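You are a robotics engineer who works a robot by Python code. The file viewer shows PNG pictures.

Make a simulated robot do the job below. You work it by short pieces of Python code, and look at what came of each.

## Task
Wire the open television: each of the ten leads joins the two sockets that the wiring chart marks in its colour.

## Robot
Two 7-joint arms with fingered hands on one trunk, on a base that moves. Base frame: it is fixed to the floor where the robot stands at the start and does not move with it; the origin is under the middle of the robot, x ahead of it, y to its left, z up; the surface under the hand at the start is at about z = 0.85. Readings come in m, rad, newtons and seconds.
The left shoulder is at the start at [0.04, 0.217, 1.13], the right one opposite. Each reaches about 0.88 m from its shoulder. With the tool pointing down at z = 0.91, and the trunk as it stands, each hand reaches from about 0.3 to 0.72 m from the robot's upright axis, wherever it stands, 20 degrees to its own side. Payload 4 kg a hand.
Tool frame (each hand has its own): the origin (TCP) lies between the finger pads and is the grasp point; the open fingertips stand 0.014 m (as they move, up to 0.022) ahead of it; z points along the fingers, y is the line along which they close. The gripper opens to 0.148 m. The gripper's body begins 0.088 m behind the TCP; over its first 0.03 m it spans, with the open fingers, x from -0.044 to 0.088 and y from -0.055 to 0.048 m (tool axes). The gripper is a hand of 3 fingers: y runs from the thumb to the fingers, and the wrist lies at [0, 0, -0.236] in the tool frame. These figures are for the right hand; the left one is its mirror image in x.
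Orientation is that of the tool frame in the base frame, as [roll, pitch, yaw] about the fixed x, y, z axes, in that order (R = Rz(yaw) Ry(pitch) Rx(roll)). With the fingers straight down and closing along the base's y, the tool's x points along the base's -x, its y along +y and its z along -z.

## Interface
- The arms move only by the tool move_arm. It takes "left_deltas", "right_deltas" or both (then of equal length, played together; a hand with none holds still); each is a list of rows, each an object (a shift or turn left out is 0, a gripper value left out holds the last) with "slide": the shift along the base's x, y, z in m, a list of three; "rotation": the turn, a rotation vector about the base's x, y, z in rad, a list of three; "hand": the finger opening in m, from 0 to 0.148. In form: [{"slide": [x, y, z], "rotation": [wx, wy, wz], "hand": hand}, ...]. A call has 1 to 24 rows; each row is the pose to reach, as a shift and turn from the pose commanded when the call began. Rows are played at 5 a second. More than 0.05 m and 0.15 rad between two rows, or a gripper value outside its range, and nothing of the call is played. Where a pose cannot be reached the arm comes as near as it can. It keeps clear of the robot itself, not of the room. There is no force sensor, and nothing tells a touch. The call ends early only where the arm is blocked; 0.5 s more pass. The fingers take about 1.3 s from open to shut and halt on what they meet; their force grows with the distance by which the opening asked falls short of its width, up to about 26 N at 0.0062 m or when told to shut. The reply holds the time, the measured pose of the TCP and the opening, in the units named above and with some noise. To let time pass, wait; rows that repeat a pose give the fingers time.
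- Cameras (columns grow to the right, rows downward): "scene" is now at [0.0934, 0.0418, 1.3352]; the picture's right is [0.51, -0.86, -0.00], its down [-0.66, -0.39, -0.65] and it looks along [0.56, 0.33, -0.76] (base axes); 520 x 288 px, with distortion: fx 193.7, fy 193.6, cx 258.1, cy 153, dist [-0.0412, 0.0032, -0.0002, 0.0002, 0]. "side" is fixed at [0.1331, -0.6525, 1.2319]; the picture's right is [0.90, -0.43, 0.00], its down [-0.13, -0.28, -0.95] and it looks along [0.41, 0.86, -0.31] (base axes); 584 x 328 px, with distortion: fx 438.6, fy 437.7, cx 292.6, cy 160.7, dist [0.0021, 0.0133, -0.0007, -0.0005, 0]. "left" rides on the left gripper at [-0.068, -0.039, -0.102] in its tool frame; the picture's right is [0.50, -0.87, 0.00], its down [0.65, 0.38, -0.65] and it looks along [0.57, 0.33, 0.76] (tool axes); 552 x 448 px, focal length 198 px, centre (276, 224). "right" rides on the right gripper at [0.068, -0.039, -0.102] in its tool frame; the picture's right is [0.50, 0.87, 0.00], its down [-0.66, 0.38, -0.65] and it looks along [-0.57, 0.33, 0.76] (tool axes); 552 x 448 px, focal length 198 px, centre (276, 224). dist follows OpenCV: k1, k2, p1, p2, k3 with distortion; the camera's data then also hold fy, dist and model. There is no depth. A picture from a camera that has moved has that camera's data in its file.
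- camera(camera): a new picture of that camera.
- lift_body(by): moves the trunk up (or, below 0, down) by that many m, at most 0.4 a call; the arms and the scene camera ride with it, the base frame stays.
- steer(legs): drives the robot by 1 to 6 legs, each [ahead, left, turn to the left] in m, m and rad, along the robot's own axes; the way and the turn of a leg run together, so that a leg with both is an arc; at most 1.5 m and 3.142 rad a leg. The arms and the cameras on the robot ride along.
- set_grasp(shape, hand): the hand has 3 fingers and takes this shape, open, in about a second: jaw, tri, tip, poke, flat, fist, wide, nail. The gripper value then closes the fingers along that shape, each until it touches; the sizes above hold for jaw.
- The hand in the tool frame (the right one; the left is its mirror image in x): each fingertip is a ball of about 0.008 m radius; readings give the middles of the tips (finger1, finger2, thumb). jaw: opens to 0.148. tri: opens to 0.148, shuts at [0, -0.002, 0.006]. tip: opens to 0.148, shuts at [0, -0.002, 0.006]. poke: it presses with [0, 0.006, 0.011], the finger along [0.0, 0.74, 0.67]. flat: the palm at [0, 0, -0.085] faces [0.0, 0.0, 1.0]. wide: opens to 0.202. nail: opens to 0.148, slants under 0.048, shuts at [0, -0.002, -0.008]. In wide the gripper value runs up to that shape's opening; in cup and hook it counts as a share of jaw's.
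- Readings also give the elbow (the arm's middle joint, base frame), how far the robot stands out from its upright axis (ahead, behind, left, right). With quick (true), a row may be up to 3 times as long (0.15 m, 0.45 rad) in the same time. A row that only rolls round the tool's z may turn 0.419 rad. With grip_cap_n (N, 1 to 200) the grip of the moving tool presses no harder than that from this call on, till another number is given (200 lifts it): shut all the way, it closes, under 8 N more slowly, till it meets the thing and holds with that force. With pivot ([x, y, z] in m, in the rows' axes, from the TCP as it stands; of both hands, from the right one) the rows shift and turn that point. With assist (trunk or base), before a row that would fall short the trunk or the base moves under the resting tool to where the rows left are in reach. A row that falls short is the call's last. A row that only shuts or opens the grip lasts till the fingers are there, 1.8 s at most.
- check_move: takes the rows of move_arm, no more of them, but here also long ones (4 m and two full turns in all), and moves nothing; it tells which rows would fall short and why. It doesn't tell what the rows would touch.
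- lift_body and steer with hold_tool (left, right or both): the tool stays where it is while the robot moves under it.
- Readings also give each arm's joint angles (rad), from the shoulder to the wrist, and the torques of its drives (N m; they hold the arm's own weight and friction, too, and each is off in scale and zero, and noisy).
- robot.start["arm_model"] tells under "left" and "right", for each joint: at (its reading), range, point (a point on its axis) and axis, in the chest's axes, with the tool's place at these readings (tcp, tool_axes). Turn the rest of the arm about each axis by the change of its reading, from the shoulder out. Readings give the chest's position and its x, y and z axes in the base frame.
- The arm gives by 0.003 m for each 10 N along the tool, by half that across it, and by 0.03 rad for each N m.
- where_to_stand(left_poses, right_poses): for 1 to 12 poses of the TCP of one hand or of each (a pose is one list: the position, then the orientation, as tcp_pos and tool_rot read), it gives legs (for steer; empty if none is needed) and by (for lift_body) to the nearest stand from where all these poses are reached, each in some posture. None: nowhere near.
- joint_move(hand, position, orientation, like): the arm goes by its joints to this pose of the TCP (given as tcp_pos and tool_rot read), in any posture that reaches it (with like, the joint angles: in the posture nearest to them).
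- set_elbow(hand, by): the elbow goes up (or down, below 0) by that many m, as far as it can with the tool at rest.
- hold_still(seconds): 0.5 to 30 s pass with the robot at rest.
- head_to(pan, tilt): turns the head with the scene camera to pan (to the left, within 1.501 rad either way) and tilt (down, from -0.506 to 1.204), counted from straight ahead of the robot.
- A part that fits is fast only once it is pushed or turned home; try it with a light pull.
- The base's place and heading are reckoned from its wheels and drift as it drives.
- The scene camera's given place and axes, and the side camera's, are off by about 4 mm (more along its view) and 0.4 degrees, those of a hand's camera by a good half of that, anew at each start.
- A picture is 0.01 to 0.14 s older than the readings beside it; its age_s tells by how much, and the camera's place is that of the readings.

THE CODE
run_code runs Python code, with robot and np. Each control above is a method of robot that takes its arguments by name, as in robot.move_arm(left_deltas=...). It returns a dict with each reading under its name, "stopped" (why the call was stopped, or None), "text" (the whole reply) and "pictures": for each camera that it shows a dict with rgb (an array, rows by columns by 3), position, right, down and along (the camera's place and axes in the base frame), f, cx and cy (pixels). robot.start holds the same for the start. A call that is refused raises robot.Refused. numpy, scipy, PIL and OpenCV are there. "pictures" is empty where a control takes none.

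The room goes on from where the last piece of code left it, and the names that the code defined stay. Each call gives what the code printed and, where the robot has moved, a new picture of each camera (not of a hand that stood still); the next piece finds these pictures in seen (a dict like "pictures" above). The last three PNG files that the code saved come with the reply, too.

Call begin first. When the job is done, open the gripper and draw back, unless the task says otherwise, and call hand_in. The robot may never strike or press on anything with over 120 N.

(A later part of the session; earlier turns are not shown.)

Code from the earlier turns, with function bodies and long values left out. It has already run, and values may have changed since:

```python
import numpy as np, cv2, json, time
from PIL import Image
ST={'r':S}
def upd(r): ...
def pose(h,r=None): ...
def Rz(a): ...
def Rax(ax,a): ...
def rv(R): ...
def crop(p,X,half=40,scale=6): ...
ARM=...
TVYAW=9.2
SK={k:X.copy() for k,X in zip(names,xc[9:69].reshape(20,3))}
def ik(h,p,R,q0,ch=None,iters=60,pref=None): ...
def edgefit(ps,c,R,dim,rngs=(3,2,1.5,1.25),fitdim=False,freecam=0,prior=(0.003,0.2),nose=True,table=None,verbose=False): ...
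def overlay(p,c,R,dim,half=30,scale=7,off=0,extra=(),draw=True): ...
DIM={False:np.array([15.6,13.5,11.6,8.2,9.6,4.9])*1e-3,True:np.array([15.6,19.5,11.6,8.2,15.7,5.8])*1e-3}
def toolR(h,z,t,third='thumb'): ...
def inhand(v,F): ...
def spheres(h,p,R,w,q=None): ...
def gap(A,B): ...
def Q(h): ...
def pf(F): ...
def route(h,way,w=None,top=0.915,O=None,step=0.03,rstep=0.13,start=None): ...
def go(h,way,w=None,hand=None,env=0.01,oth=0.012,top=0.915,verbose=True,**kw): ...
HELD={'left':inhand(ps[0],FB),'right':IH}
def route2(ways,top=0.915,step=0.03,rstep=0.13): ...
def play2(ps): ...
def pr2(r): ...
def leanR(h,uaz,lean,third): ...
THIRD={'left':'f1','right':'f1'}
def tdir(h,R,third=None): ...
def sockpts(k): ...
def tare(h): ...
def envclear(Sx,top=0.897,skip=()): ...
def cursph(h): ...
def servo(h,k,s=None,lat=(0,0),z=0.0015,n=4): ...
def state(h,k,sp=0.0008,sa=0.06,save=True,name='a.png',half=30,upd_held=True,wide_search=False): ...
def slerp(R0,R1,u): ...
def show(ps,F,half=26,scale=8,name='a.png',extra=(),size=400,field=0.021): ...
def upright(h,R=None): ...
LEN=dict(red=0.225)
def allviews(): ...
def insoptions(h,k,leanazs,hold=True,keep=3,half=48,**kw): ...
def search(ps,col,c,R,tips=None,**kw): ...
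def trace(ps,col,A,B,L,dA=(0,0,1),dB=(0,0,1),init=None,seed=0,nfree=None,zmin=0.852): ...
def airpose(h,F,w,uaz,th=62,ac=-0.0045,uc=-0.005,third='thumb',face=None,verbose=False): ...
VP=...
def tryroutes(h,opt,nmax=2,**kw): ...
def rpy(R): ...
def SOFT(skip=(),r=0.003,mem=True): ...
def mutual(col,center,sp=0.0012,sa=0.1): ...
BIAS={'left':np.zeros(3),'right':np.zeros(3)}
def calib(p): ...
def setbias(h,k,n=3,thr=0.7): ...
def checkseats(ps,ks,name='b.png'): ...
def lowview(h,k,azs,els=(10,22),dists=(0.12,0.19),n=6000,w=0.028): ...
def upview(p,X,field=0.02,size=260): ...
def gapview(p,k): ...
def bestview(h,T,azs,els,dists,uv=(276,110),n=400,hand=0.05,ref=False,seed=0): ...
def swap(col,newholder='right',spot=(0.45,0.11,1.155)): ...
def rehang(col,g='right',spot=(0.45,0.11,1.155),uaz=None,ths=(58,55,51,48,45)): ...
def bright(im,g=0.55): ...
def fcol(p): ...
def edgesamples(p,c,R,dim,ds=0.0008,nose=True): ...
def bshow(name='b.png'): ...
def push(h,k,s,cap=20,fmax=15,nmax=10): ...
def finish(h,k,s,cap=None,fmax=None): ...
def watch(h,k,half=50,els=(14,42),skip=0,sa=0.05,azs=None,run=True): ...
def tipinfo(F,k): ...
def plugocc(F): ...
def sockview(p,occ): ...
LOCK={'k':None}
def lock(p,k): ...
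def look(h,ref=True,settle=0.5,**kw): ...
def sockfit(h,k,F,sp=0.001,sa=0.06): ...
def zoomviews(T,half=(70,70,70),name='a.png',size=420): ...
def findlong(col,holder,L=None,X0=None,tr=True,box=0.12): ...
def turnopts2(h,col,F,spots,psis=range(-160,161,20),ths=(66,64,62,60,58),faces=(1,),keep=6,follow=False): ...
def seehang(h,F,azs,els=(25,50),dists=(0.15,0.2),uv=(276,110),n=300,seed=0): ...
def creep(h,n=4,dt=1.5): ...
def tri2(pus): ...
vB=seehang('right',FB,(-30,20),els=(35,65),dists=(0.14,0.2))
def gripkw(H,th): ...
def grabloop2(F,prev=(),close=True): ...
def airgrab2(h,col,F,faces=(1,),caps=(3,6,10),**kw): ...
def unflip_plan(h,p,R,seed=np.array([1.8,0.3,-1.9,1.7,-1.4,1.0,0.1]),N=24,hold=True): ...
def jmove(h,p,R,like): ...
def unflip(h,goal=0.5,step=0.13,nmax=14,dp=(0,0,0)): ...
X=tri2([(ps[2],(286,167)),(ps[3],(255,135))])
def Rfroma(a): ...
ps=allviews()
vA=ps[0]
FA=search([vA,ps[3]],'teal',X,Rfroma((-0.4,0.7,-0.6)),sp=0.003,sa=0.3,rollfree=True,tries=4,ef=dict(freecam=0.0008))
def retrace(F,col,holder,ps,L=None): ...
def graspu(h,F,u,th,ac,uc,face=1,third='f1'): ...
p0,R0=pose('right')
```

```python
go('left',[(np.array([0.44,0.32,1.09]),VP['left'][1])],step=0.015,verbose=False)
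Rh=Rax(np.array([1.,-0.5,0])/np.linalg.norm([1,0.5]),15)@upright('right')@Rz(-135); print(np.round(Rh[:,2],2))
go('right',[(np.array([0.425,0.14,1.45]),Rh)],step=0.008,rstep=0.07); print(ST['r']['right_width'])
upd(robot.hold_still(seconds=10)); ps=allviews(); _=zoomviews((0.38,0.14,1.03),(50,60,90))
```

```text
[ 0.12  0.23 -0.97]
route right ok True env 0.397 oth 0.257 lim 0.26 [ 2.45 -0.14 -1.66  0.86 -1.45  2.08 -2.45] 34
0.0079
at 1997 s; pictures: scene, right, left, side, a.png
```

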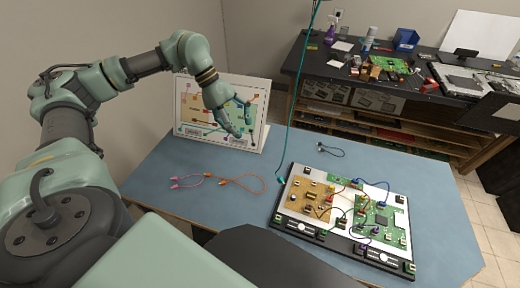

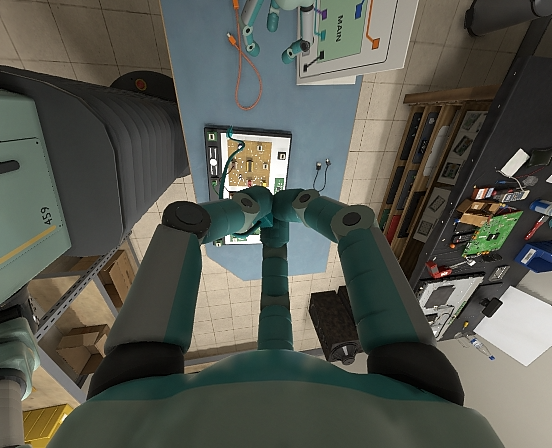

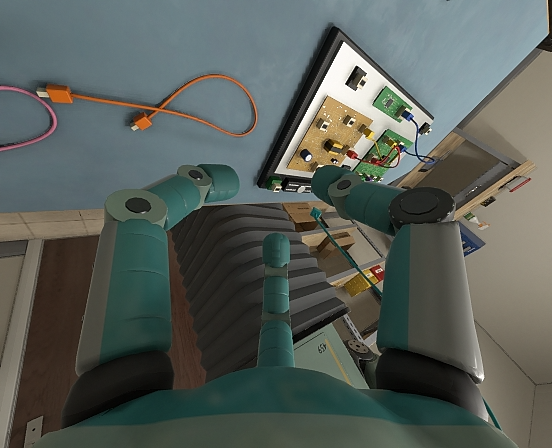

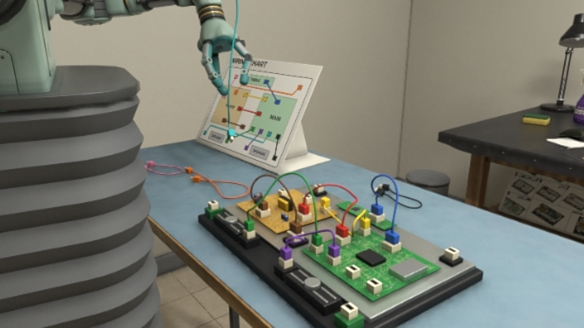

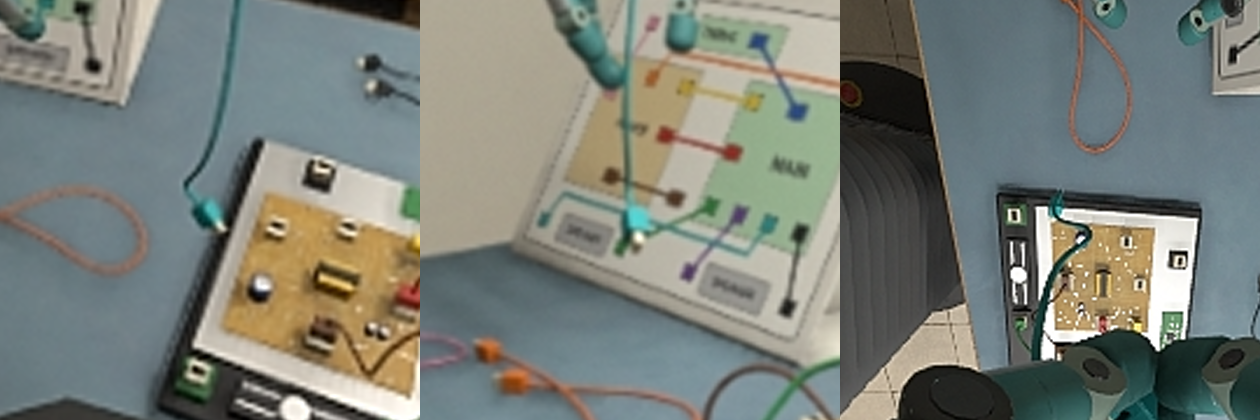

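```python
X=tri2([(ps[2],(280,179)),(ps[3],(232,133)),(ps[0],(317,215))]); print(X)
Ft=dict(c=X,R=Rz(150)@FA['R']); Ft['cab']=X+(FA['cab']-FA['c'])@Rz(150).T
vA=seehang2('left',Ft,(20,50),els=(35,60),dists=(0.15,0.19))
vB=seehang2('left',Ft,(90,130),els=(20,45),dists=(0.15,0.19))
FA2=search([vA,vB],'teal',X,Ft['R'],sp=0.003,sa=0.3,tries=4,ef=dict(freecam=0.0004)); pf(FA2); show([vA,vB],FA2); print(np.round(FA2['R'],2))
```

```text
[0.3858 0.1428 1.0204]
Traceback (most recent call last):
  File "code293", line 3, in <module>
    vA=seehang2('left',Ft,(20,50),els=(35,60),dists=(0.15,0.19))
RuntimeError: no view
at 1997 s; pictures: none, as the robot has not moved
```

```python
vA=seehang2('left',Ft,(20,70),els=(20,55),dists=(0.15,0.23),n=600)
vB=seehang2('left',Ft,(105,150),els=(20,50),dists=(0.15,0.22),n=600)
FA2=search([vA,vB],'teal',X,Ft['R'],sp=0.003,sa=0.3,tries=4,ef=dict(freecam=0.0004)); pf(FA2); show([vA,vB],FA2); print(np.round(FA2['R'],2))
```

```text
autogo left try 0 env 0.136 oth 0.024 [ 1.13  1.24 -1.28  2.17 -1.44  1.24 -0.96] 7
[64.38 44.51  0.15]
autogo left try 0 env 0.119 oth 0.028 [ 0.87  1.39 -1.24  2.26 -1.57  0.64 -2.25] 12
[117.39  48.76   0.15]
c [0.3854 0.1426 1.0165] a [-0.165 -0.791 -0.589] Y [ 0.179 -0.611  0.771] q [0.65 0.68] sd [0.3 0.5 0.5 0.5 0.6 0.5] s [ 99. 100. 100. 101.]
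[[-0.17  0.18 -0.97]
 [-0.79 -0.61  0.02]
 [-0.59  0.77  0.24]]
at 2003 s; pictures: scene, left, side, a.png
```

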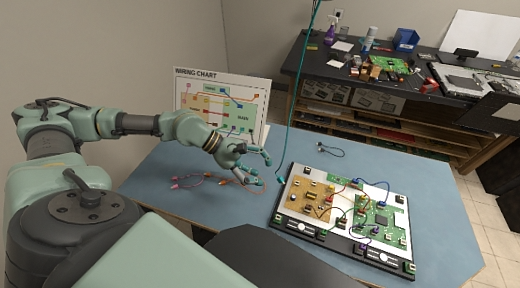

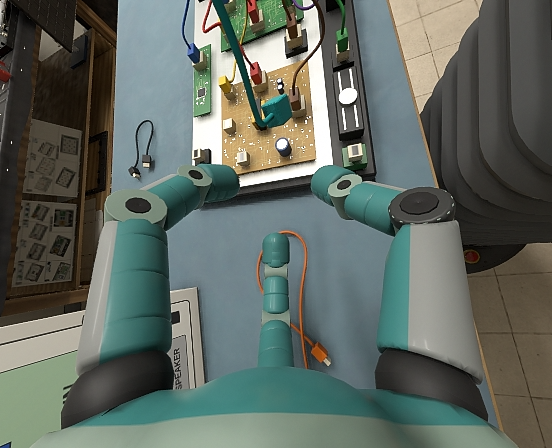

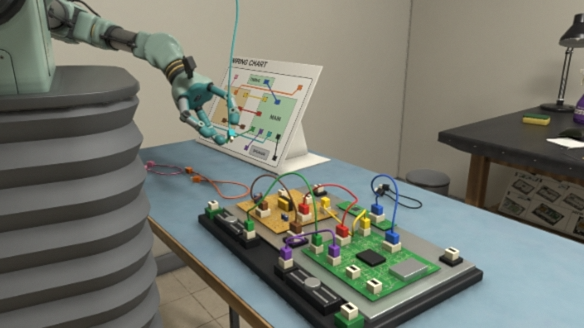

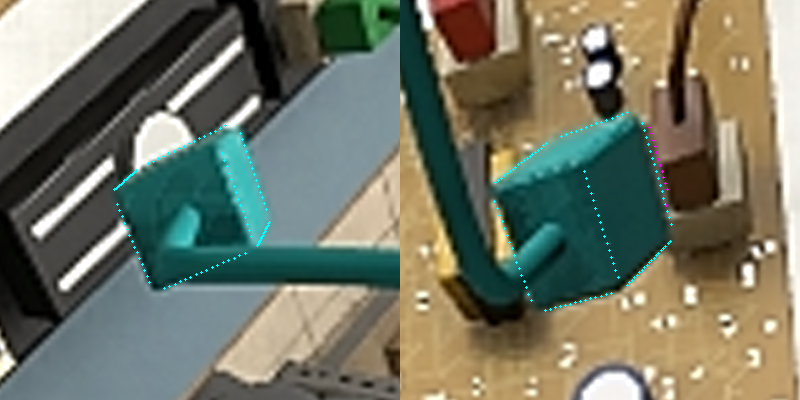

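```python
ps=allviews(); retrace(FA2,'teal','right',ps)
kw=dict(th=72,ac=-0.0044,uc=-0.004)
pg,Rg=airpose('left',FA2,False,106,third='f1',face=1,**kw); pre=pg-Rg[:,2]*0.06+tdir('left',Rg,'f1')*0.005
sf=np.vstack([np.c_[FA2['cab'],np.full(48,0.006)],[np.r_[FA2['c'],0.015]],SOFT()])
p,R=pose('left'); way=[(p+[0,0.06,0.03],slerp(R,VP['left'][1],0.5)),(pre+[0,0.03,0.01],Rg),(pre,Rg)]
r=route('left',way,0.05,0.897,np.vstack([cursph('right'),sf]),step=0.015,rstep=0.08); print(r['ok'],r['env'],r['oth'],r['lim'],np.round(r['q'],2))
q=Q('left'); q6=[]
for pp,RR in r['ps']: q,e=ik('left',pp,RR,q,iters=25); q6.append(q[5])
print(np.round(q6,2)); q,e=ik('left',pg,Rg,q); Sx=spheres('left',pg,Rg,0.044,q); print(np.round(q,2),envclear(Sx).min(),gap(Sx,SOFT()),gap(Sx,np.c_[FA2['cab'][:-3],np.full(45,0.002)]))
```

```text
cord cost 0.52 [[1.0, 6.0, 5.0], [2.0, 12.0, 18.0], [1.0, 12.0, 40.0], [-1.0, 10.0, 67.0], [-0.0, 8.0, 92.0], [2.0, 6.0, 115.0], [6.0, 5.0, 137.0], [12.0, 6.0, 161.0]]
True 0.11997228384922604 0.03571535079093817 0.753538521453806 [ 0.87  1.2  -1.22  1.76 -0.89  1.26 -0.73]
[0.67 0.69 0.72 0.75 0.78 0.81 0.84 0.87 0.9  0.93 0.96 1.   1.03 1.06 1.09 1.08 1.08 1.08 1.09 1.09 1.1  1.11 1.12 1.14 1.15 1.17 1.19 1.21 1.24 1.26 1.29
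 1.31 1.34 1.37 1.33 1.3  1.26]
[ 0.86  1.11 -1.25  1.86 -0.92  1.06 -0.58] 0.08500714430567866 0.1269058951172082 0.01653681636343575
at 2004 s; pictures: scene, side
```

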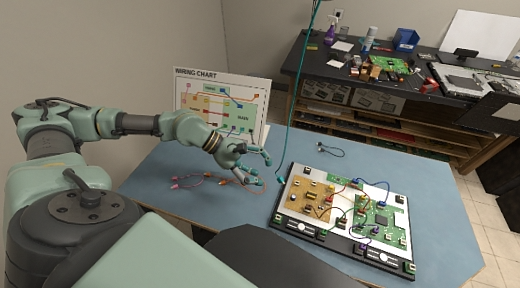

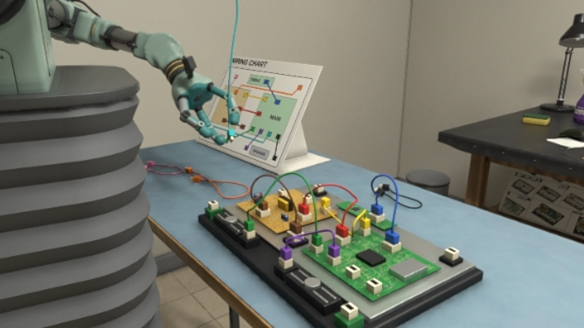

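```python
go('left',way+[(pg+(pre-pg)*0.2,Rg)],hand=0.05,top=0.897,step=0.015,rstep=0.08); print(np.round(Q('left'),2))
THIRD['left']='f1'; ST['grab']=('left','teal',106,'f1',1,kw,(3,6,10)); FGL=grabloop2(FA2); creep('left',2)
```

```text
route left ok True env 0.089 oth 0.279 lim 0.67 [ 0.86  1.13 -1.24  1.84 -0.91  1.1  -0.61] 41
[ 0.88  1.13 -1.26  1.84 -0.89  1.09 -0.62]
   ref 1 q [0.79] lat 1.0 rot 5 1view depth 2.2 moved [-0.1  0.3  1. ] err [ -1.9 -12.5  -2.2] [ 4.1 -0.7 -2.2]
   ref 1 q [0.74] lat 1.0 rot 4 1view depth 6.3 moved [-1.1 -0.6 -0.8] err [-0.6  0.4  0.3] [ 0.1 -4.2 -1.3]
   ref 1 q [0.82] lat 0.3 rot 1 1view depth 5.4 moved [-0.7 -0.7 -0.1] err [-0.4 -0.6  0.5] [-0.9  0.1  1.1]
   cap 3 w 0.005 r [10.7 12.1  9. ] z [4.7 6.4 6.3]
   cap 6 w 0.0059 r [ 9.2 11.1  9. ] z [5.8 5.9 6.3]
   cap 10 w 0.005 r [ 9.4 11.3  9. ] z [4.  6.4 6.3]
   f2-thumb 18.1
   w 0.0043 r [ 9.4 11.3  7.8]
   w 0.0052 r [ 9.6 11.3  7.9]
at 2024 s; pictures: scene, left, side, a.png
```

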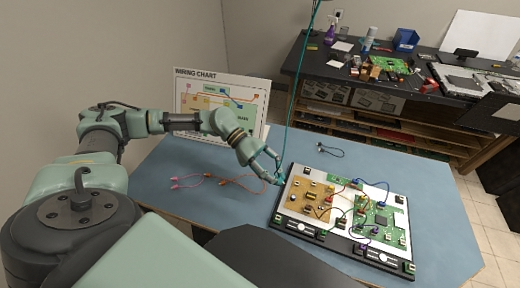

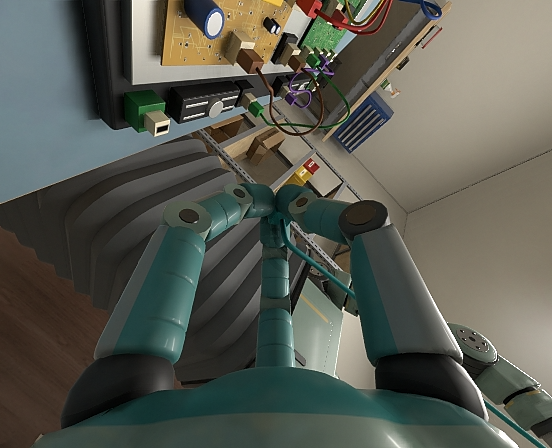

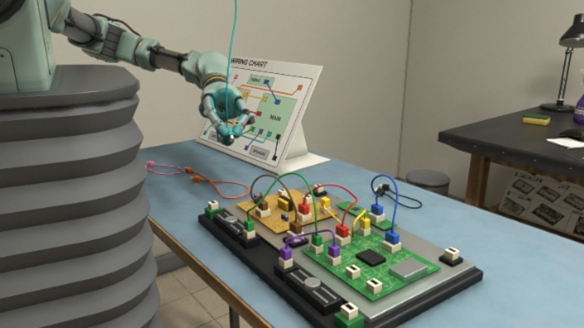

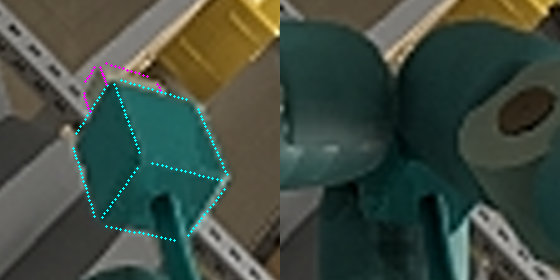

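```python
W={'left':[(np.array([0.39,0.19,1.06]),slerp(pose('left')[1],leanR('left',85,25,'f1'),0.5)),(np.array([0.42,0.26,1.12]),leanR('left',88,25,'f1')),(np.array([0.43,0.26,1.13]),leanR('left',90,25,'f1'))],
   'right':[(np.array([0.42,0.12,1.42]),leanR('right',-90,10,'f1')),(np.array([0.43,0.11,1.27]),leanR('right',-90,16,'f1')),(np.array([0.43,0.13,1.14]),leanR('right',-90,22,'f1'))]}
r=route2(W,step=0.012,rstep=0.08); pr2(r); assert r['ok'] and r['oth']>0.012 and r['dist']<0.44
play2(r['ps']); print(ST['r']['left_width'],ST['r']['right_width'],np.round(Q('left'),2),np.round(Q('right'),2))
```

```text
route2 True None {'left': np.float64(0.081), 'right': np.float64(0.21)} oth 0.095 dist 0.434 {'left': [1.63, 1.15, -1.44, 1.96, -1.7, 1.7, -0.22], 'right': [1.96, 0.12, -1.81, 1.72, -1.49, 1.11, 0.68]}
0.0052 0.0073 [ 1.64  1.15 -1.44  1.96 -1.69  1.7  -0.22] [ 1.94  0.13 -1.8   1.74 -1.51  1.13  0.69]
at 2037 s; pictures: scene, right, left, side
```

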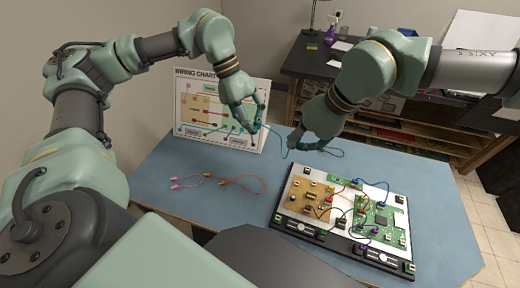

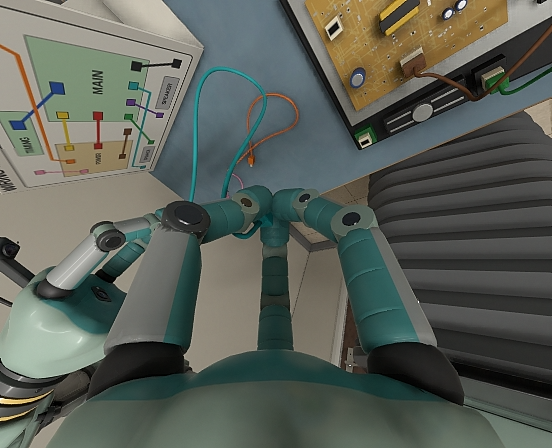

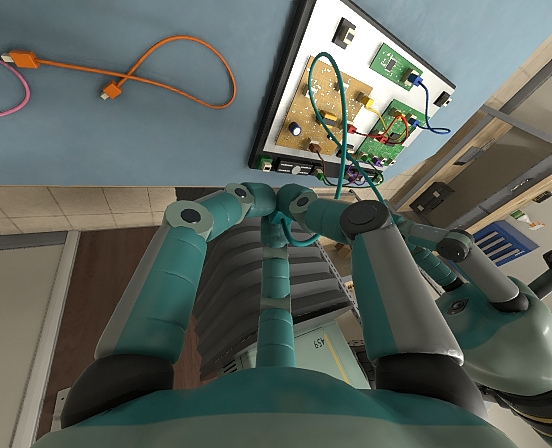

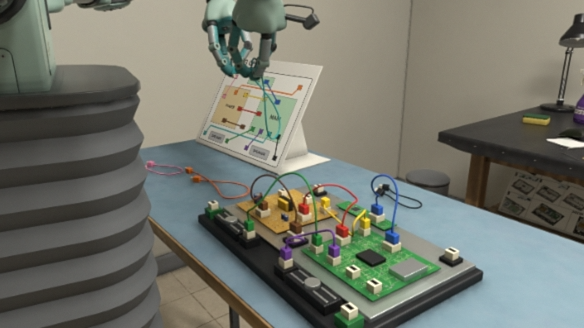

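```python
mutual('teal',(0.43,0.19,1.13),sp=0.002,sa=0.15); print(np.round(Q('left'),2),np.round(Q('right'),2))
```

```text
127 mutual candidates
route2 True None {'left': np.float64(0.199), 'right': np.float64(0.222)} oth 0.040 dist 0.113 {'left': [1.56, 1.18, -1.39, 2.16, -1.81, 1.44, 0.26], 'right': [1.88, 0.07, -1.75, 1.58, -1.4, 1.22, 0.39]}
0.0059 0.0073
left q [0.68 0.53] [87, 49] [30. 31. 30.] tips [[1.3, 11.0, 2.3], [-0.5, -1.0, -8.9], [0.0, -1.2, 7.7]] theta 76 moved [-0.7  2.1 -2.9] [-3.7 -6.5 -4.3]
right q [0.74 0.29] [125, 38] [12. 12. 12.] tips [[1.9, 13.2, 1.4], [-1.4, 0.9, 9.2], [-0.5, 3.5, -7.6]] theta 69 moved [0.6 0.4 1.4] [-10.5   1.8  -0.4]
[ 1.55  1.17 -1.38  2.16 -1.82  1.44  0.26] [ 1.88  0.08 -1.74  1.59 -1.4   1.21  0.4 ]
at 2039 s; pictures: scene, right, left, side, a.png
```

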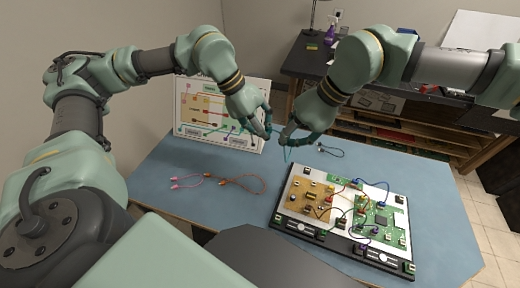

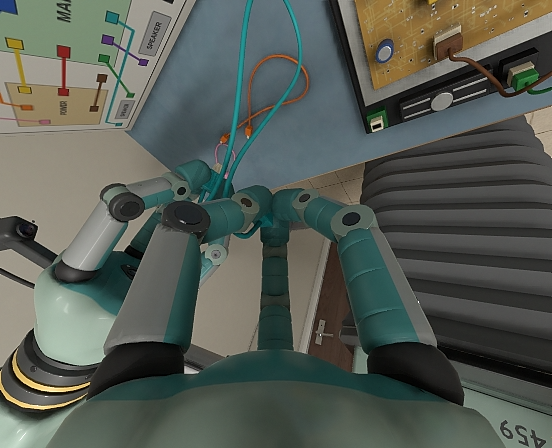

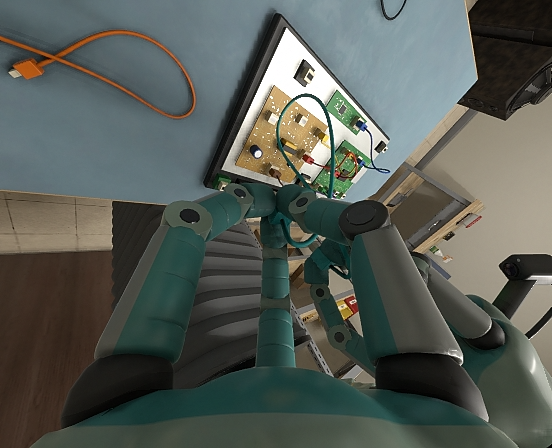

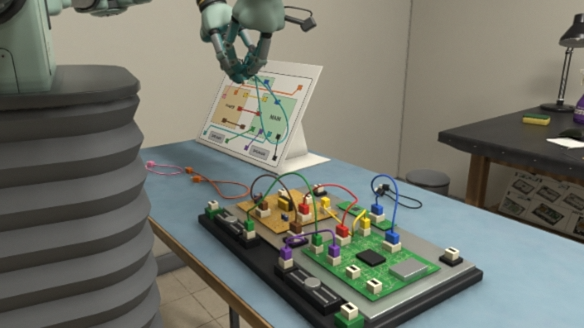

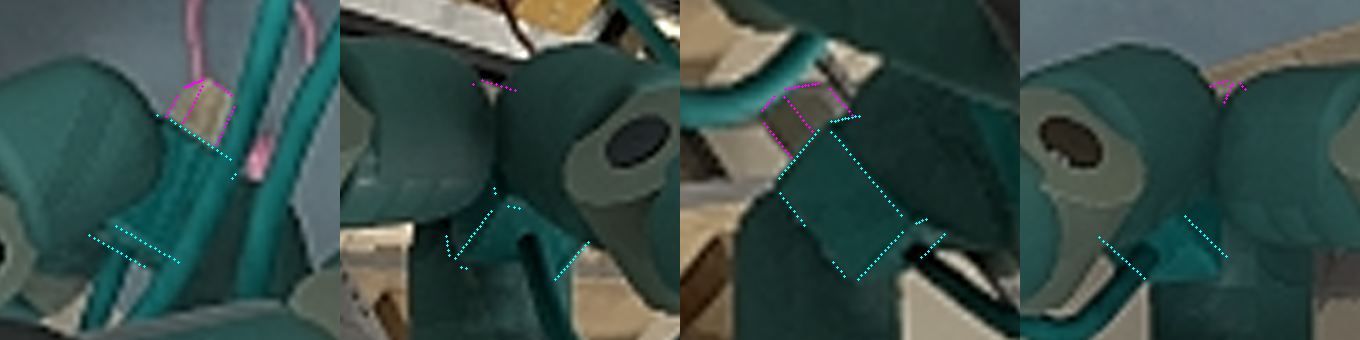

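```python
LOCK['k']='tealA'; print(BIAS)
IO=insoptions('right','tealA',[-81],els=(15,42),half=62,dmax=0.17,dist=(0.06,0.16),keep=6)
```

```text
{'left': array([0., 0., 0.]), 'right': array([0., 0., 0.])}
lean -81 env 0.0051 lim 0.47 soft 0.033 [ 1.57  0.86 -2.1   1.79 -1.6   0.97 -0.06]
     0.148 [ 0.3282 -0.2062  0.9298] [ 1.38 -0.23 -1.88  1.87 -2.71  1.55  1.71] {'camaz': 139, 'el': 42, 'dist': 0.181, 'az': 182, 'uaz': 134, 'lean': 24, 'roll': 18, 'uv': [394.0, 55.0], 'pen': 0.0}
     0.153 [ 0.3269 -0.1905  0.9275] [ 1.39 -0.16 -1.91  1.94 -2.71  1.44  1.82] {'camaz': 133, 'el': 36, 'dist': 0.187, 'az': 175, 'uaz': 125, 'lean': 26, 'roll': 8, 'uv': [406.0, 78.0], 'pen': 0.0}
     0.153 [ 0.3032 -0.1674  0.9393] [ 1.27 -0.1  -1.76  2.03 -2.76  1.7   1.4 ] {'camaz': 132, 'el': 40, 'dist': 0.208, 'az': 167, 'uaz': 123, 'lean': 21, 'roll': 18, 'uv': [430.0, 42.0], 'pen': 0.0}
     0.153 [ 0.3249 -0.1155  0.9344] [ 1.29  0.1  -1.75  2.1  -2.63  1.53  1.01] {'camaz': 112, 'el': 38, 'dist': 0.21, 'az': 145, 'uaz': 109, 'lean': 21, 'roll': 24, 'uv': [432.0, 52.0], 'pen': 0.0}
     0.153 [ 0.3197 -0.1817  0.9287] [ 1.4  -0.14 -1.92  1.98 -2.71  1.44  1.79] {'camaz': 132, 'el': 36, 'dist': 0.193, 'az': 171, 'uaz': 124, 'lean': 25, 'roll': 10, 'uv': [414.0, 73.0], 'pen': 0.0}
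     0.154 [ 0.316  -0.1979  0.9366] [ 1.48 -0.24 -1.98  1.97 -2.73  1.44  1.9 ] {'camaz': 139, 'el': 39, 'dist': 0.196, 'az': 179, 'uaz': 131, 'lean': 27, 'roll': 18, 'uv': [395.0, 44.0], 'pen': 0.0}
at 2039 s; pictures: none, as the robot has not moved
```

```python
IOB=insoptions('left','tealB',[99],els=(15,42),half=62,dmax=0.17,dist=(0.06,0.16),keep=6)
ST['own']=np.array([[9,9,9,0.001]])
_=insoptions('right','tealA',[-81],hold=False,half=60,keep=5)
```

```text
lean 99 env 0.0057 lim 0.28 soft 0.066 [ 1.24  0.75 -1.7   2.23 -2.29  1.44  0.67]
     0.142 [0.2041 0.0505 0.9274] [ 1.7  -0.23 -2.2   2.41 -2.53  1.2   2.09] {'camaz': -120, 'el': 41, 'dist': 0.192, 'az': -155, 'uaz': -105, 'lean': 10, 'roll': -8, 'uv': [73.0, 75.0], 'pen': 0.0}
     0.144 [ 0.2887 -0.041   0.9285] [ 1.71  0.29 -2.25  2.33 -2.23  0.96  0.7 ] {'camaz': -76, 'el': 37, 'dist': 0.21, 'az': -106, 'uaz': -66, 'lean': 11, 'roll': -13, 'uv': [61.0, 78.0], 'pen': 0.0}
     0.146 [ 0.3039 -0.0357  0.9325] [ 1.7   0.32 -2.2   2.24 -2.04  0.95  0.37] {'camaz': -68, 'el': 39, 'dist': 0.204, 'az': -101, 'uaz': -54, 'lean': 13, 'roll': -8, 'uv': [81.0, 71.0], 'pen': 0.0}
     0.147 [ 0.2931 -0.0217  0.9335] [ 1.6   0.45 -2.13  2.23 -1.95  0.83  0.2 ] {'camaz': -69, 'el': 38, 'dist': 0.199, 'az': -107, 'uaz': -58, 'lean': 25, 'roll': -14, 'uv': [132.0, 44.0], 'pen': 0.0}
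     0.149 [ 0.292  -0.0232  0.9286] [ 1.64  0.38 -2.19  2.27 -2.11  0.86  0.49] {'camaz': -71, 'el': 37, 'dist': 0.2, 'az': -107, 'uaz': -63, 'lean': 20, 'roll': -12, 'uv': [112.0, 70.0], 'pen': 0.0}
     0.15 [0.2648 0.0183 0.9262] [ 1.44  0.49 -2.15  2.35 -2.56  0.69  0.93] {'camaz': -82, 'el': 34, 'dist': 0.184, 'az': -126, 'uaz': -79, 'lean': 37, 'roll': -19, 'uv': [187.0, 57.0], 'pen': 0.0}
lean -81 env 0.0051 lim 0.47 soft 0.033 [ 1.57  0.86 -2.1   1.79 -1.6   0.97 -0.06]
     0.126 [ 0.3185 -0.1894  0.9151] [ 1.36 -0.13 -1.91  1.92 -2.65  1.37  1.74] (array([132.28,  32.66,   0.18]), array([452.,  63.]), -130, 0.0)
     0.131 [ 0.3372 -0.1682  0.9656] [ 1.28  0.02 -1.57  1.73 -2.11  1.46  1.06] (array([108.53,  44.9 ,   0.18]), array([444.,  64.]), -152, 0.0)
     0.137 [ 0.3266 -0.2196  0.9446] [ 1.2  -0.16 -1.61  1.76 -2.58  1.62  1.71] (array([140.68,  40.23,   0.18]), array([450.,  87.]), -145, 0.0)
     0.139 [ 0.3514 -0.194   0.9919] [ 0.32  0.24 -1.06  2.   -2.63  0.54 -0.14] (array([112.94,  43.4 ,   0.18]), array([93., 94.]), -45, 0.0)
     0.141 [ 0.4284 -0.1611  1.0347] [ 1.03  0.17 -1.25  1.23 -1.2   1.34  0.98] (array([93.13, 31.67,  0.19]), array([455.,  67.]), 126, 0.001)
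at 2039 s; pictures: none, as the robot has not moved
```

```python
IOB=insoptions('left','tealB',[99],els=(15,36),half=62,dmax=0.2,dist=(0.04,0.17),hts=(0.025,0.15),gapang=85,leans=(-5,70),keep=8)
IO=insoptions('right','tealA',[-81],els=(18,38),half=62,dmax=0.2,dist=(0.04,0.17),hts=(0.025,0.15),gapang=85,leans=(-5,70),keep=8)
```

```text
lean 99 env 0.0057 lim 0.28 soft 0.066 [ 1.24  0.75 -1.7   2.23 -2.29  1.44  0.67]
     0.134 [ 0.2475 -0.0028  0.9263] [ 1.47  0.5  -2.11  2.25 -1.91  0.7   0.66] {'camaz': -84, 'el': 25, 'dist': 0.19, 'az': -127, 'uaz': -56, 'lean': 36, 'roll': 17, 'uv': [83.0, 50.0], 'pen': 0.0}
     0.139 [0.2448 0.0813 0.9501] [ 0.78  0.51 -1.45  2.4  -2.67  1.19  1.16] {'camaz': -101, 'el': 28, 'dist': 0.164, 'az': -161, 'uaz': -86, 'lean': 49, 'roll': 19, 'uv': [188.0, 51.0], 'pen': 0.0}
     0.14 [0.2312 0.0148 0.9303] [ 1.6   0.23 -2.2   2.41 -2.44  0.9   1.46] {'camaz': -96, 'el': 34, 'dist': 0.191, 'az': -137, 'uaz': -66, 'lean': 22, 'roll': 15, 'uv': [83.0, 67.0], 'pen': 0.0}
     0.144 [ 0.2578 -0.0398  0.922 ] [ 1.58  0.48 -2.23  2.41 -2.38  0.83  0.85] {'camaz': -85, 'el': 29, 'dist': 0.219, 'az': -117, 'uaz': -70, 'lean': 25, 'roll': -8, 'uv': [72.0, 49.0], 'pen': 0.0}
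     0.146 [ 0.28   -0.0204  0.929 ] [ 1.59  0.41 -2.13  2.21 -1.89  0.87  0.3 ] {'camaz': -72, 'el': 35, 'dist': 0.191, 'az': -112, 'uaz': -48, 'lean': 24, 'roll': 3, 'uv': [94.0, 41.0], 'pen': 0.011}
     0.146 [0.2486 0.0756 0.9438] [ 0.18  0.57 -1.03  2.35 -2.6   0.86  0.12] {'camaz': -98, 'el': 28, 'dist': 0.164, 'az': -157, 'uaz': -97, 'lean': 68, 'roll': -22, 'uv': [302.0, 42.0], 'pen': 0.0}
     0.147 [0.2678 0.0531 0.9215] [ 1.45  0.35 -2.13  2.32 -2.65  0.8   1.33] {'camaz': -83, 'el': 34, 'dist': 0.161, 'az': -138, 'uaz': -82, 'lean': 35, 'roll': -7, 'uv': [194.0, 95.0], 'pen': 0.0}
     0.151 [ 0.2708 -0.0109  0.932 ] [ 1.53  0.51 -2.14  2.29 -2.09  0.7   0.56] {'camaz': -78, 'el': 32, 'dist': 0.2, 'az': -117, 'uaz': -65, 'lean': 32, 'roll': -7, 'uv': [141.0, 50.0], 'pen': 0.002}
lean -81 env 0.0051 lim 0.47 soft 0.033 [ 1.57  0.86 -2.1   1.79 -1.6   0.97 -0.06]
     0.141 [ 0.3115 -0.1782  0.9279] [ 1.44 -0.07 -2.    2.05 -2.74  1.18  1.96] {'camaz': 129, 'el': 31, 'dist': 0.191, 'az': 170, 'uaz': 109, 'lean': 31, 'roll': -3, 'uv': [437.0, 47.0], 'pen': 0.0}
     0.143 [ 0.3164 -0.2259  0.9317] [ 1.4  -0.2  -1.92  1.89 -2.68  1.3   2.28] {'camaz': 146, 'el': 31, 'dist': 0.187, 'az': 191, 'uaz': 116, 'lean': 29, 'roll': -22, 'uv': [458.0, 75.0], 'pen': 0.0}
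     0.143 [ 0.2861 -0.1802  0.9278] [ 1.28 -0.25 -1.76  1.84 -2.63  1.84  1.53] {'camaz': 144, 'el': 38, 'dist': 0.212, 'az': 173, 'uaz': 141, 'lean': 10, 'roll': 22, 'uv': [496.0, 74.0], 'pen': 0.0}
     0.144 [ 0.3247 -0.1758  0.9296] [ 1.17  0.01 -1.68  1.97 -2.7   1.5   1.42] {'camaz': 124, 'el': 35, 'dist': 0.184, 'az': 168, 'uaz': 104, 'lean': 26, 'roll': -7, 'uv': [428.0, 70.0], 'pen': 0.0}
     0.145 [ 0.3139 -0.2284  0.922 ] [ 1.42 -0.3  -1.97  1.84 -2.69  1.41  2.3 ] {'camaz': 151, 'el': 30, 'dist': 0.191, 'az': 191, 'uaz': 129, 'lean': 26, 'roll': -10, 'uv': [453.0, 81.0], 'pen': 0.0}
     0.148 [ 0.3455 -0.2396  0.9319] [ 1.39 -0.27 -1.9   1.77 -2.71  1.43  2.24] {'camaz': 149, 'el': 36, 'dist': 0.172, 'az': 201, 'uaz': 131, 'lean': 28, 'roll': -12, 'uv': [405.0, 79.0], 'pen': 0.0}
     0.15 [ 0.3146 -0.2195  0.9326] [ 1.43 -0.28 -1.93  1.88 -2.68  1.46  2.11] {'camaz': 147, 'el': 35, 'dist': 0.193, 'az': 188, 'uaz': 130, 'lean': 26, 'roll': 0, 'uv': [429.0, 61.0], 'pen': 0.0}
     0.15 [ 0.3156 -0.1123  0.932 ] [ 1.21  0.2  -1.66  2.04 -2.37  1.36  0.96] {'camaz': 109, 'el': 31, 'dist': 0.206, 'az': 146, 'uaz': 78, 'lean': 25, 'roll': -13, 'uv': [490.0, 43.0], 'pen': 0.013}
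at 2039 s; pictures: none, as the robot has not moved
```

```python
LOCK['k']='tealB'
pI,RI,V=IOB[99]
r,c=tryroutes('left',(pI,RI,V),zs=(1.12,1.1),dmax=0.22,nmax=3); print(c[4])
def chk(h,p,R):
    p0,R0=pose(h); t=robot.check_move(**{h+'_deltas':[{'slide':(p-p0).tolist(),'rotation':rv(R@R0.T).tolist()}]})['text']; print(t[-400:])
chk('right',c[1],c[2])
```

```text
route2 True None {'left': np.float64(0.011), 'right': np.float64(0.055)} oth 0.044 dist 0.148 {'left': [1.27, 0.75, -1.7, 2.25, -2.27, 1.45, 0.68], 'right': [1.42, 0.52, -2.04, 2.25, -1.93, 0.78, 0.62]}
soft 0.015 gapang 59 n 23
{'camaz': -84, 'el': 25, 'dist': 0.19, 'az': -127, 'uaz': -56, 'lean': 36, 'roll': 17, 'uv': [83.0, 50.0], 'pen': 0.0}
every row is in reach
right fingertips at the last pose, as now bent (base frame): [[0.248, -0.004, 0.92], [0.237, 0.003, 0.926], [0.253, 0.008, 0.923]]
at 2039 s; pictures: scene, side
```

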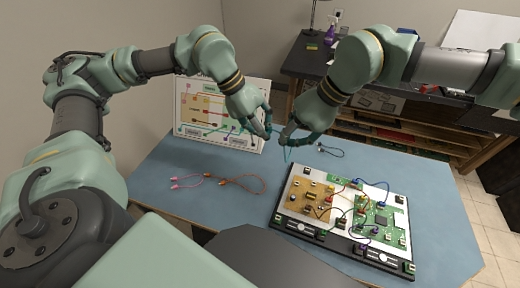

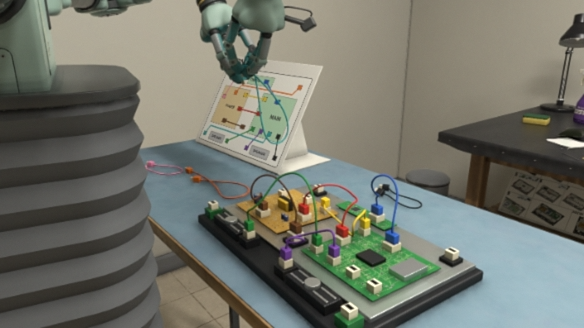

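```python
P2=r['ps']; zs_=[p[0][2] for p in P2['left']]; print(np.round(zs_,3))
i0=next(i for i,z in enumerate(zs_) if z<1.02)
play2({h:P2[h][:i0] for h in P2}); print(ST['r']['left_width'],ST['r']['right_width'])
```

```text
[1.12  1.119 1.119 1.119 1.119 1.119 1.119 1.118 1.118 1.118 1.118 1.118 1.099 1.08  1.061 1.042 1.023 1.004 0.985 0.965 0.946 0.934 0.921]
0.0053 0.0073
at 2044 s; pictures: scene, right, left, side
```

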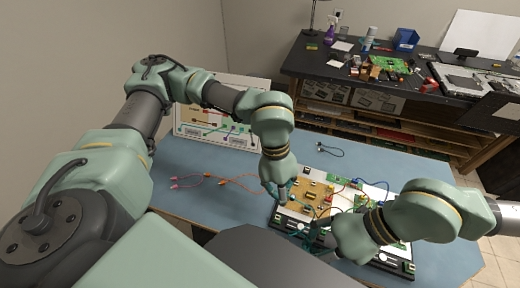

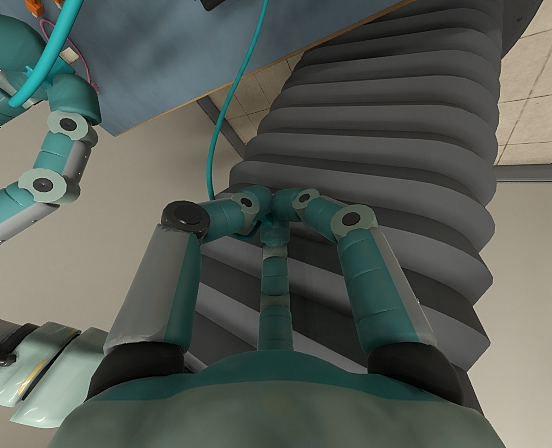

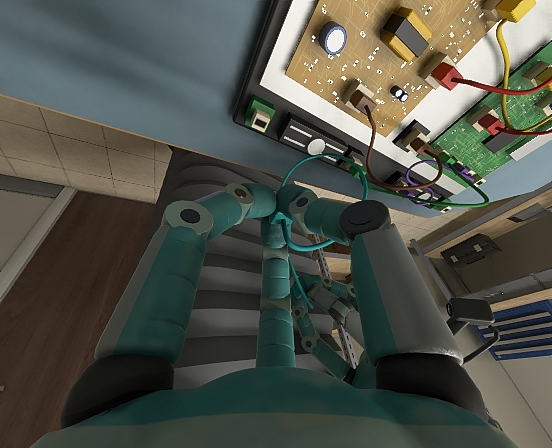

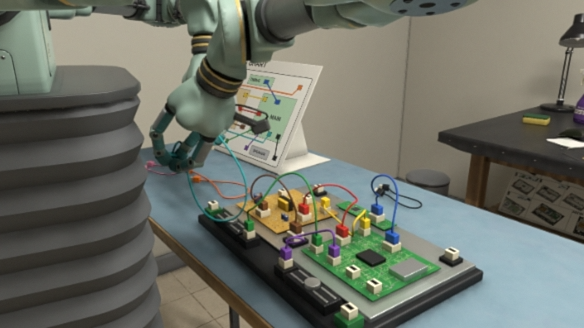

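```python
play2({h:P2[h][i0:] for h in P2}); print(ST['r']['left_width'],ST['r']['right_width'],np.round(Q('left'),2),np.round(Q('right'),2)); tare('left')
s=state('left','tealB',sp=0.0012,sa=0.06,wide_search=True)
```

```text
0.0053 0.007 [ 1.27  0.75 -1.71  2.25 -2.27  1.44  0.69] [ 1.41  0.52 -2.04  2.24 -1.93  0.78  0.6 ]
tip [-2.2  1.1  2.3] tilt [-4.1 -3.5] yaw -3.3 q [0.79 0.34] [68, 44] ref 10 10 slip [ 1.   1.5 -2.1] [-4.1  3.4 -3.2] tz 24.8 F [ 0.  -1.1 -0.9]
at 2046 s; pictures: scene, right, left, side, a.png
```

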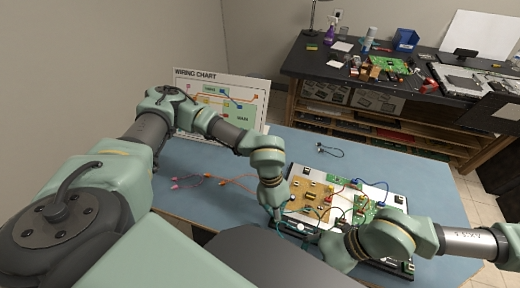

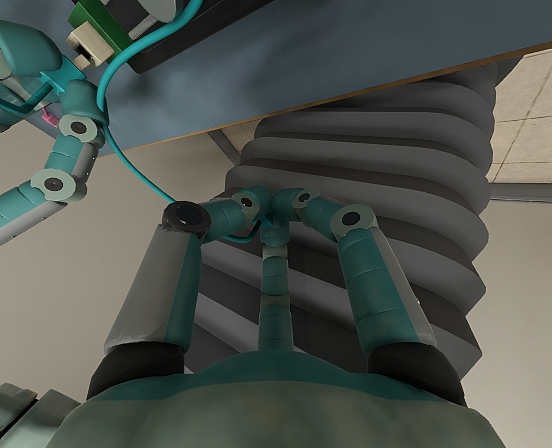

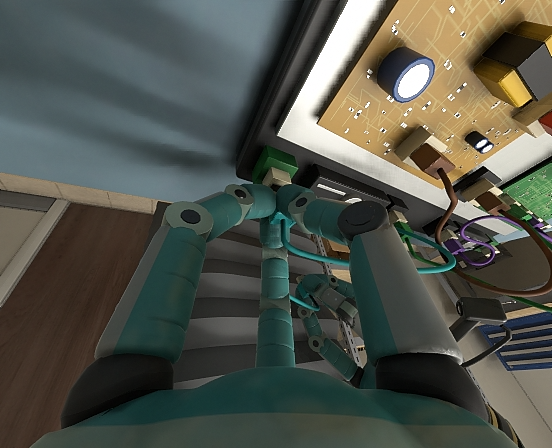

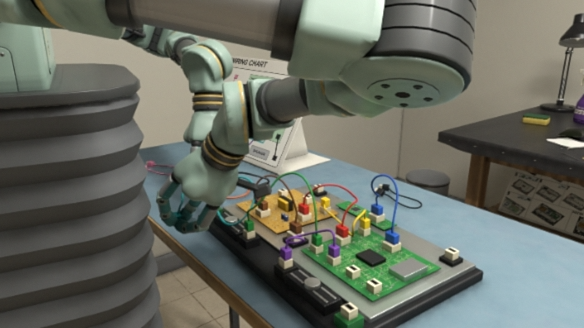

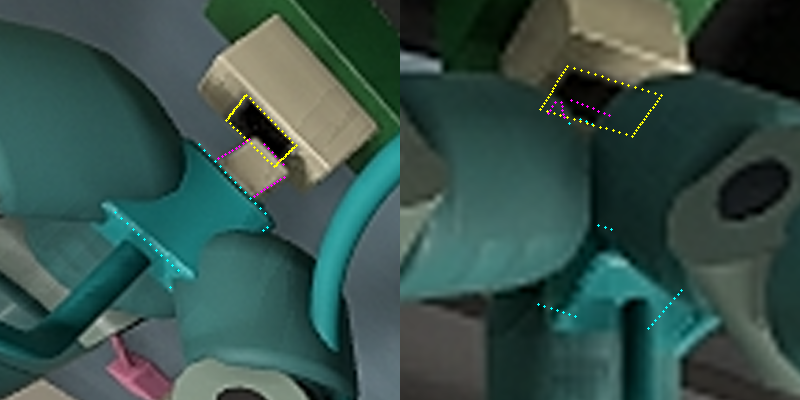

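```python
F=s['F']; v=s['v']; o=s['o']
im1=crop(v,F['c']-F['R'][:,0]*0.004,26,14); im2=overlay(v,F['c'],F['R'],F['dim'],26,14,F['offs'][1])
Image.fromarray(np.hstack([im1,im2])).save('a.png')
```

```text
at 2046 s; pictures: a.png
```

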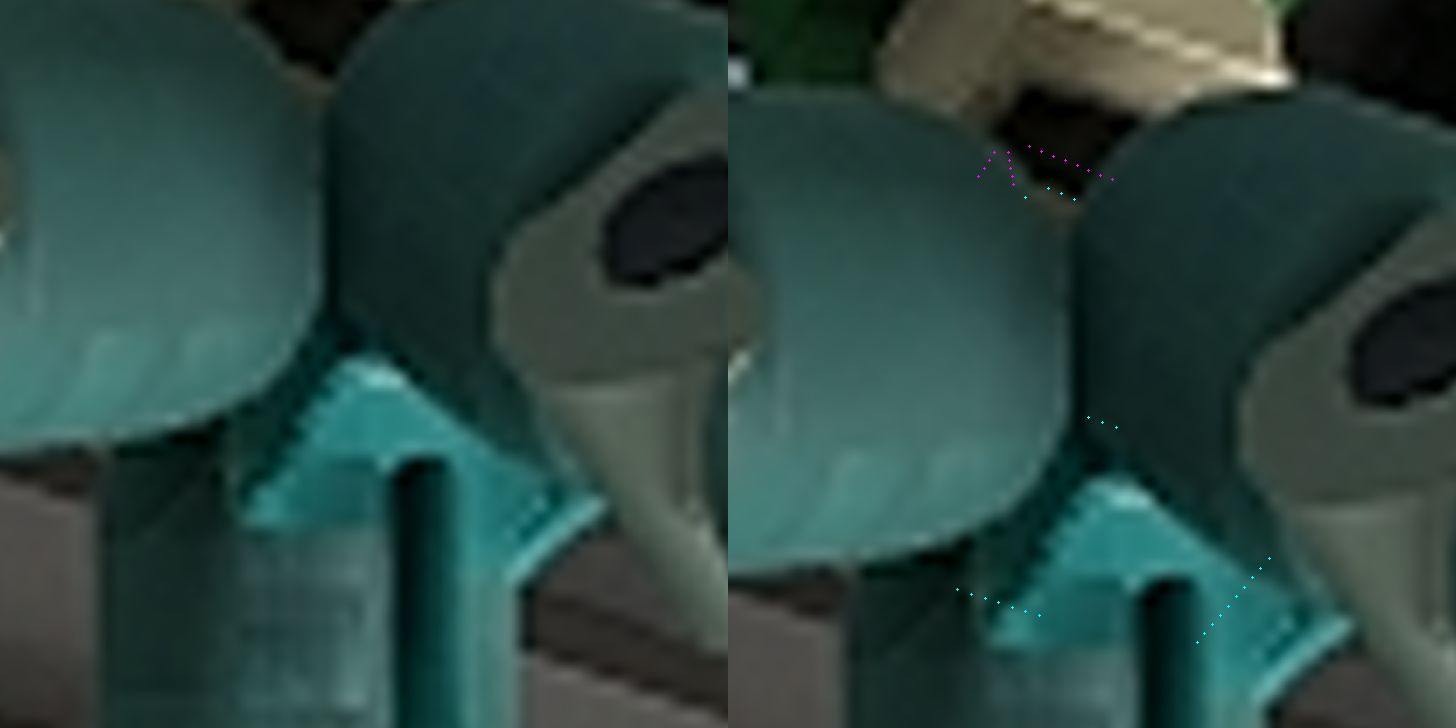

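```python
def depthscan(s,k,ds=np.arange(-6,3.1,1.0),verbose=True):
    F=s['F']; o,v=s['o'],s['v']; d=F['c']-o['position']; d/=np.linalg.norm(d); res=[]
    for x in ds:
        G=edgefit([o,v],F['c']+d*x*1e-3,F['R'],DIM[False],rngs=(2,1.5,1.25),freecam=0.0003,prior=(0.0015,0.05)); N=np.array(G['n'])
        tip=Rz(TVYAW).T@(G['c']+G['R'][:,0]*0.016-SK[k])*1000; a=Rz(TVYAW).T@G['R']; res.append(((G['q']*N).sum()-0.5*((1-G['q'])*N).sum(),G))
        if verbose: print(x,np.round(G['q'],2),G['n'],'tip',np.round(tip,1),'tilt',np.round(np.degrees(a[:2,0]),1),'yaw %.1f'%np.degrees(np.arctan(-a[0,1]/a[1,1])),'sc %.0f'%res[-1][0])
    return max(res,key=lambda r:r[0])[1]
G=depthscan(s,'tealB'); show([s['o'],s['v']],G,30,10,'a.png',extra=[(sockpts('tealB'),(255,255,0))])
```

```text
-6.0 [0.46 0.38] [127, 50] tip [-2.5 -3.4  4.3] tilt [-6.4 -2.8] yaw -3.0 sc 29
-5.0 [0.44 0.38] [121, 50] tip [-2.5 -3.5  4.3] tilt [-6.9 -3.4] yaw -4.5 sc 22
-4.0 [0.65 0.47] [86, 45] tip [-2.4 -1.7  3.8] tilt [-2.3 -2.5] yaw -3.5 sc 50
-3.0 [0.7  0.52] [86, 46] tip [-2.5 -1.6  3.8] tilt [-2.7 -2.5] yaw -2.1 sc 60
-2.0 [0.71 0.55] [85, 47] tip [-2.5 -1.4  3.8] tilt [-3.  -2.4] yaw -2.3 sc 63
-1.0 [0.75 0.29] [60, 38] tip [-2.2  0.7  2.6] tilt [-4.6 -3.4] yaw -4.3 sc 35
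0.0 [0.76 0.28] [54, 43] tip [-2.2  1.7  2.2] tilt [-4.2 -3.1] yaw -3.9 sc 31
1.0 [0.85 0.31] [53, 45] tip [-2.3  2.4  1.9] tilt [-4.2 -3.9] yaw -3.6 sc 40
2.0 [0.84 0.28] [49, 47] tip [-2.3  4.   1.2] tilt [-3.8 -4.3] yaw -3.3 sc 33
3.0 [0.9  0.33] [48, 45] tip [-2.3  4.1  1.2] tilt [-3.8 -4.2] yaw -3.5 sc 40
at 2046 s; pictures: a.png
```

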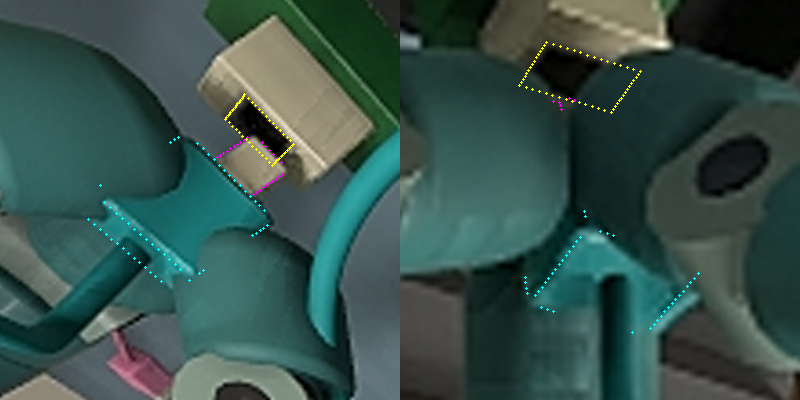

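```python
HELD['left']=inhand(s['v'],G)
s=state('left','tealB',save=False); s=servo('left','tealB',s); bshow()
```

```text
tip [-2.1 -3.2  3.9] tilt [-1.8 -2.6] yaw -2.3 q [0.65 0.44] [93, 36] ref 10 10 slip [-0.1 -1.5  0.1] [-0.  -1.2  0. ] tz 24.8 F [ 0.1 -0.6 -1.3]
tip [-0.  -0.3  1.8] tilt [-1.1 -0. ] yaw 1.8 q [0.71 0.32] [99, 47] ref 10 10 slip [-0.   0.3  0.8] [0.5 0.7 2.3] tz 22.2 F [-0.1 -0.7 -1.7]
[[1.1, 13.7, 2.0], [0.4, 1.5, -9.4], [1.6, 1.6, 8.1]]
at 2048 s; pictures: scene, side, b.png
```

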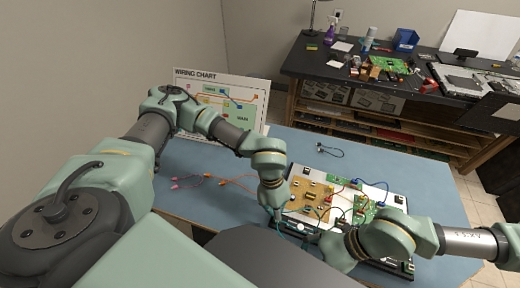

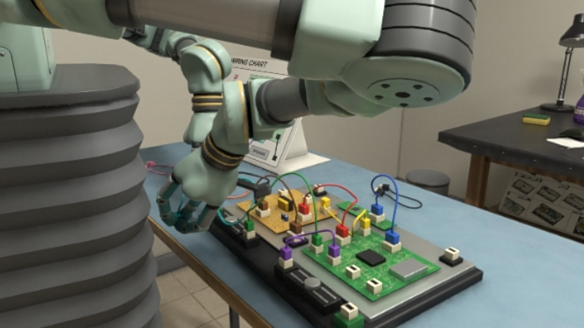

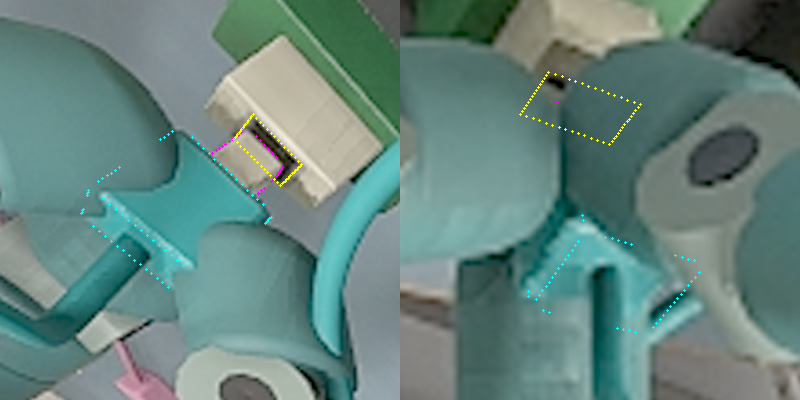

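```python
s=push('left','tealB',s,cap=0,fmax=12); bshow('a.png')
```

```text
tip [-0.2 -1.   0.4] tilt [-1.7 -0.7] yaw 2.5 q [0.58 0.45] [96, 40] ref 10 10 slip [-0.3 -0.6 -0.3] [-0.7  0.4  0.7] tz 21.1 F [-0.5 -0.6  1.4]
tip [ 0.1  0.2 -0.9] tilt [ 0.1 -1.6] yaw 0.6 q [0.61 0.62] [84, 34] ref 10 10 slip [-0.6  0.6  0.4] [-0.6 -1.8 -1.9] tz 19.4 F [ 0.1 -1.   4.5]
on rim
[[0.3, 13.3, 1.8], [-1.4, 1.9, -7.8], [0.9, 1.6, 8.5]]
at 2051 s; pictures: scene, left, side, a.png
```

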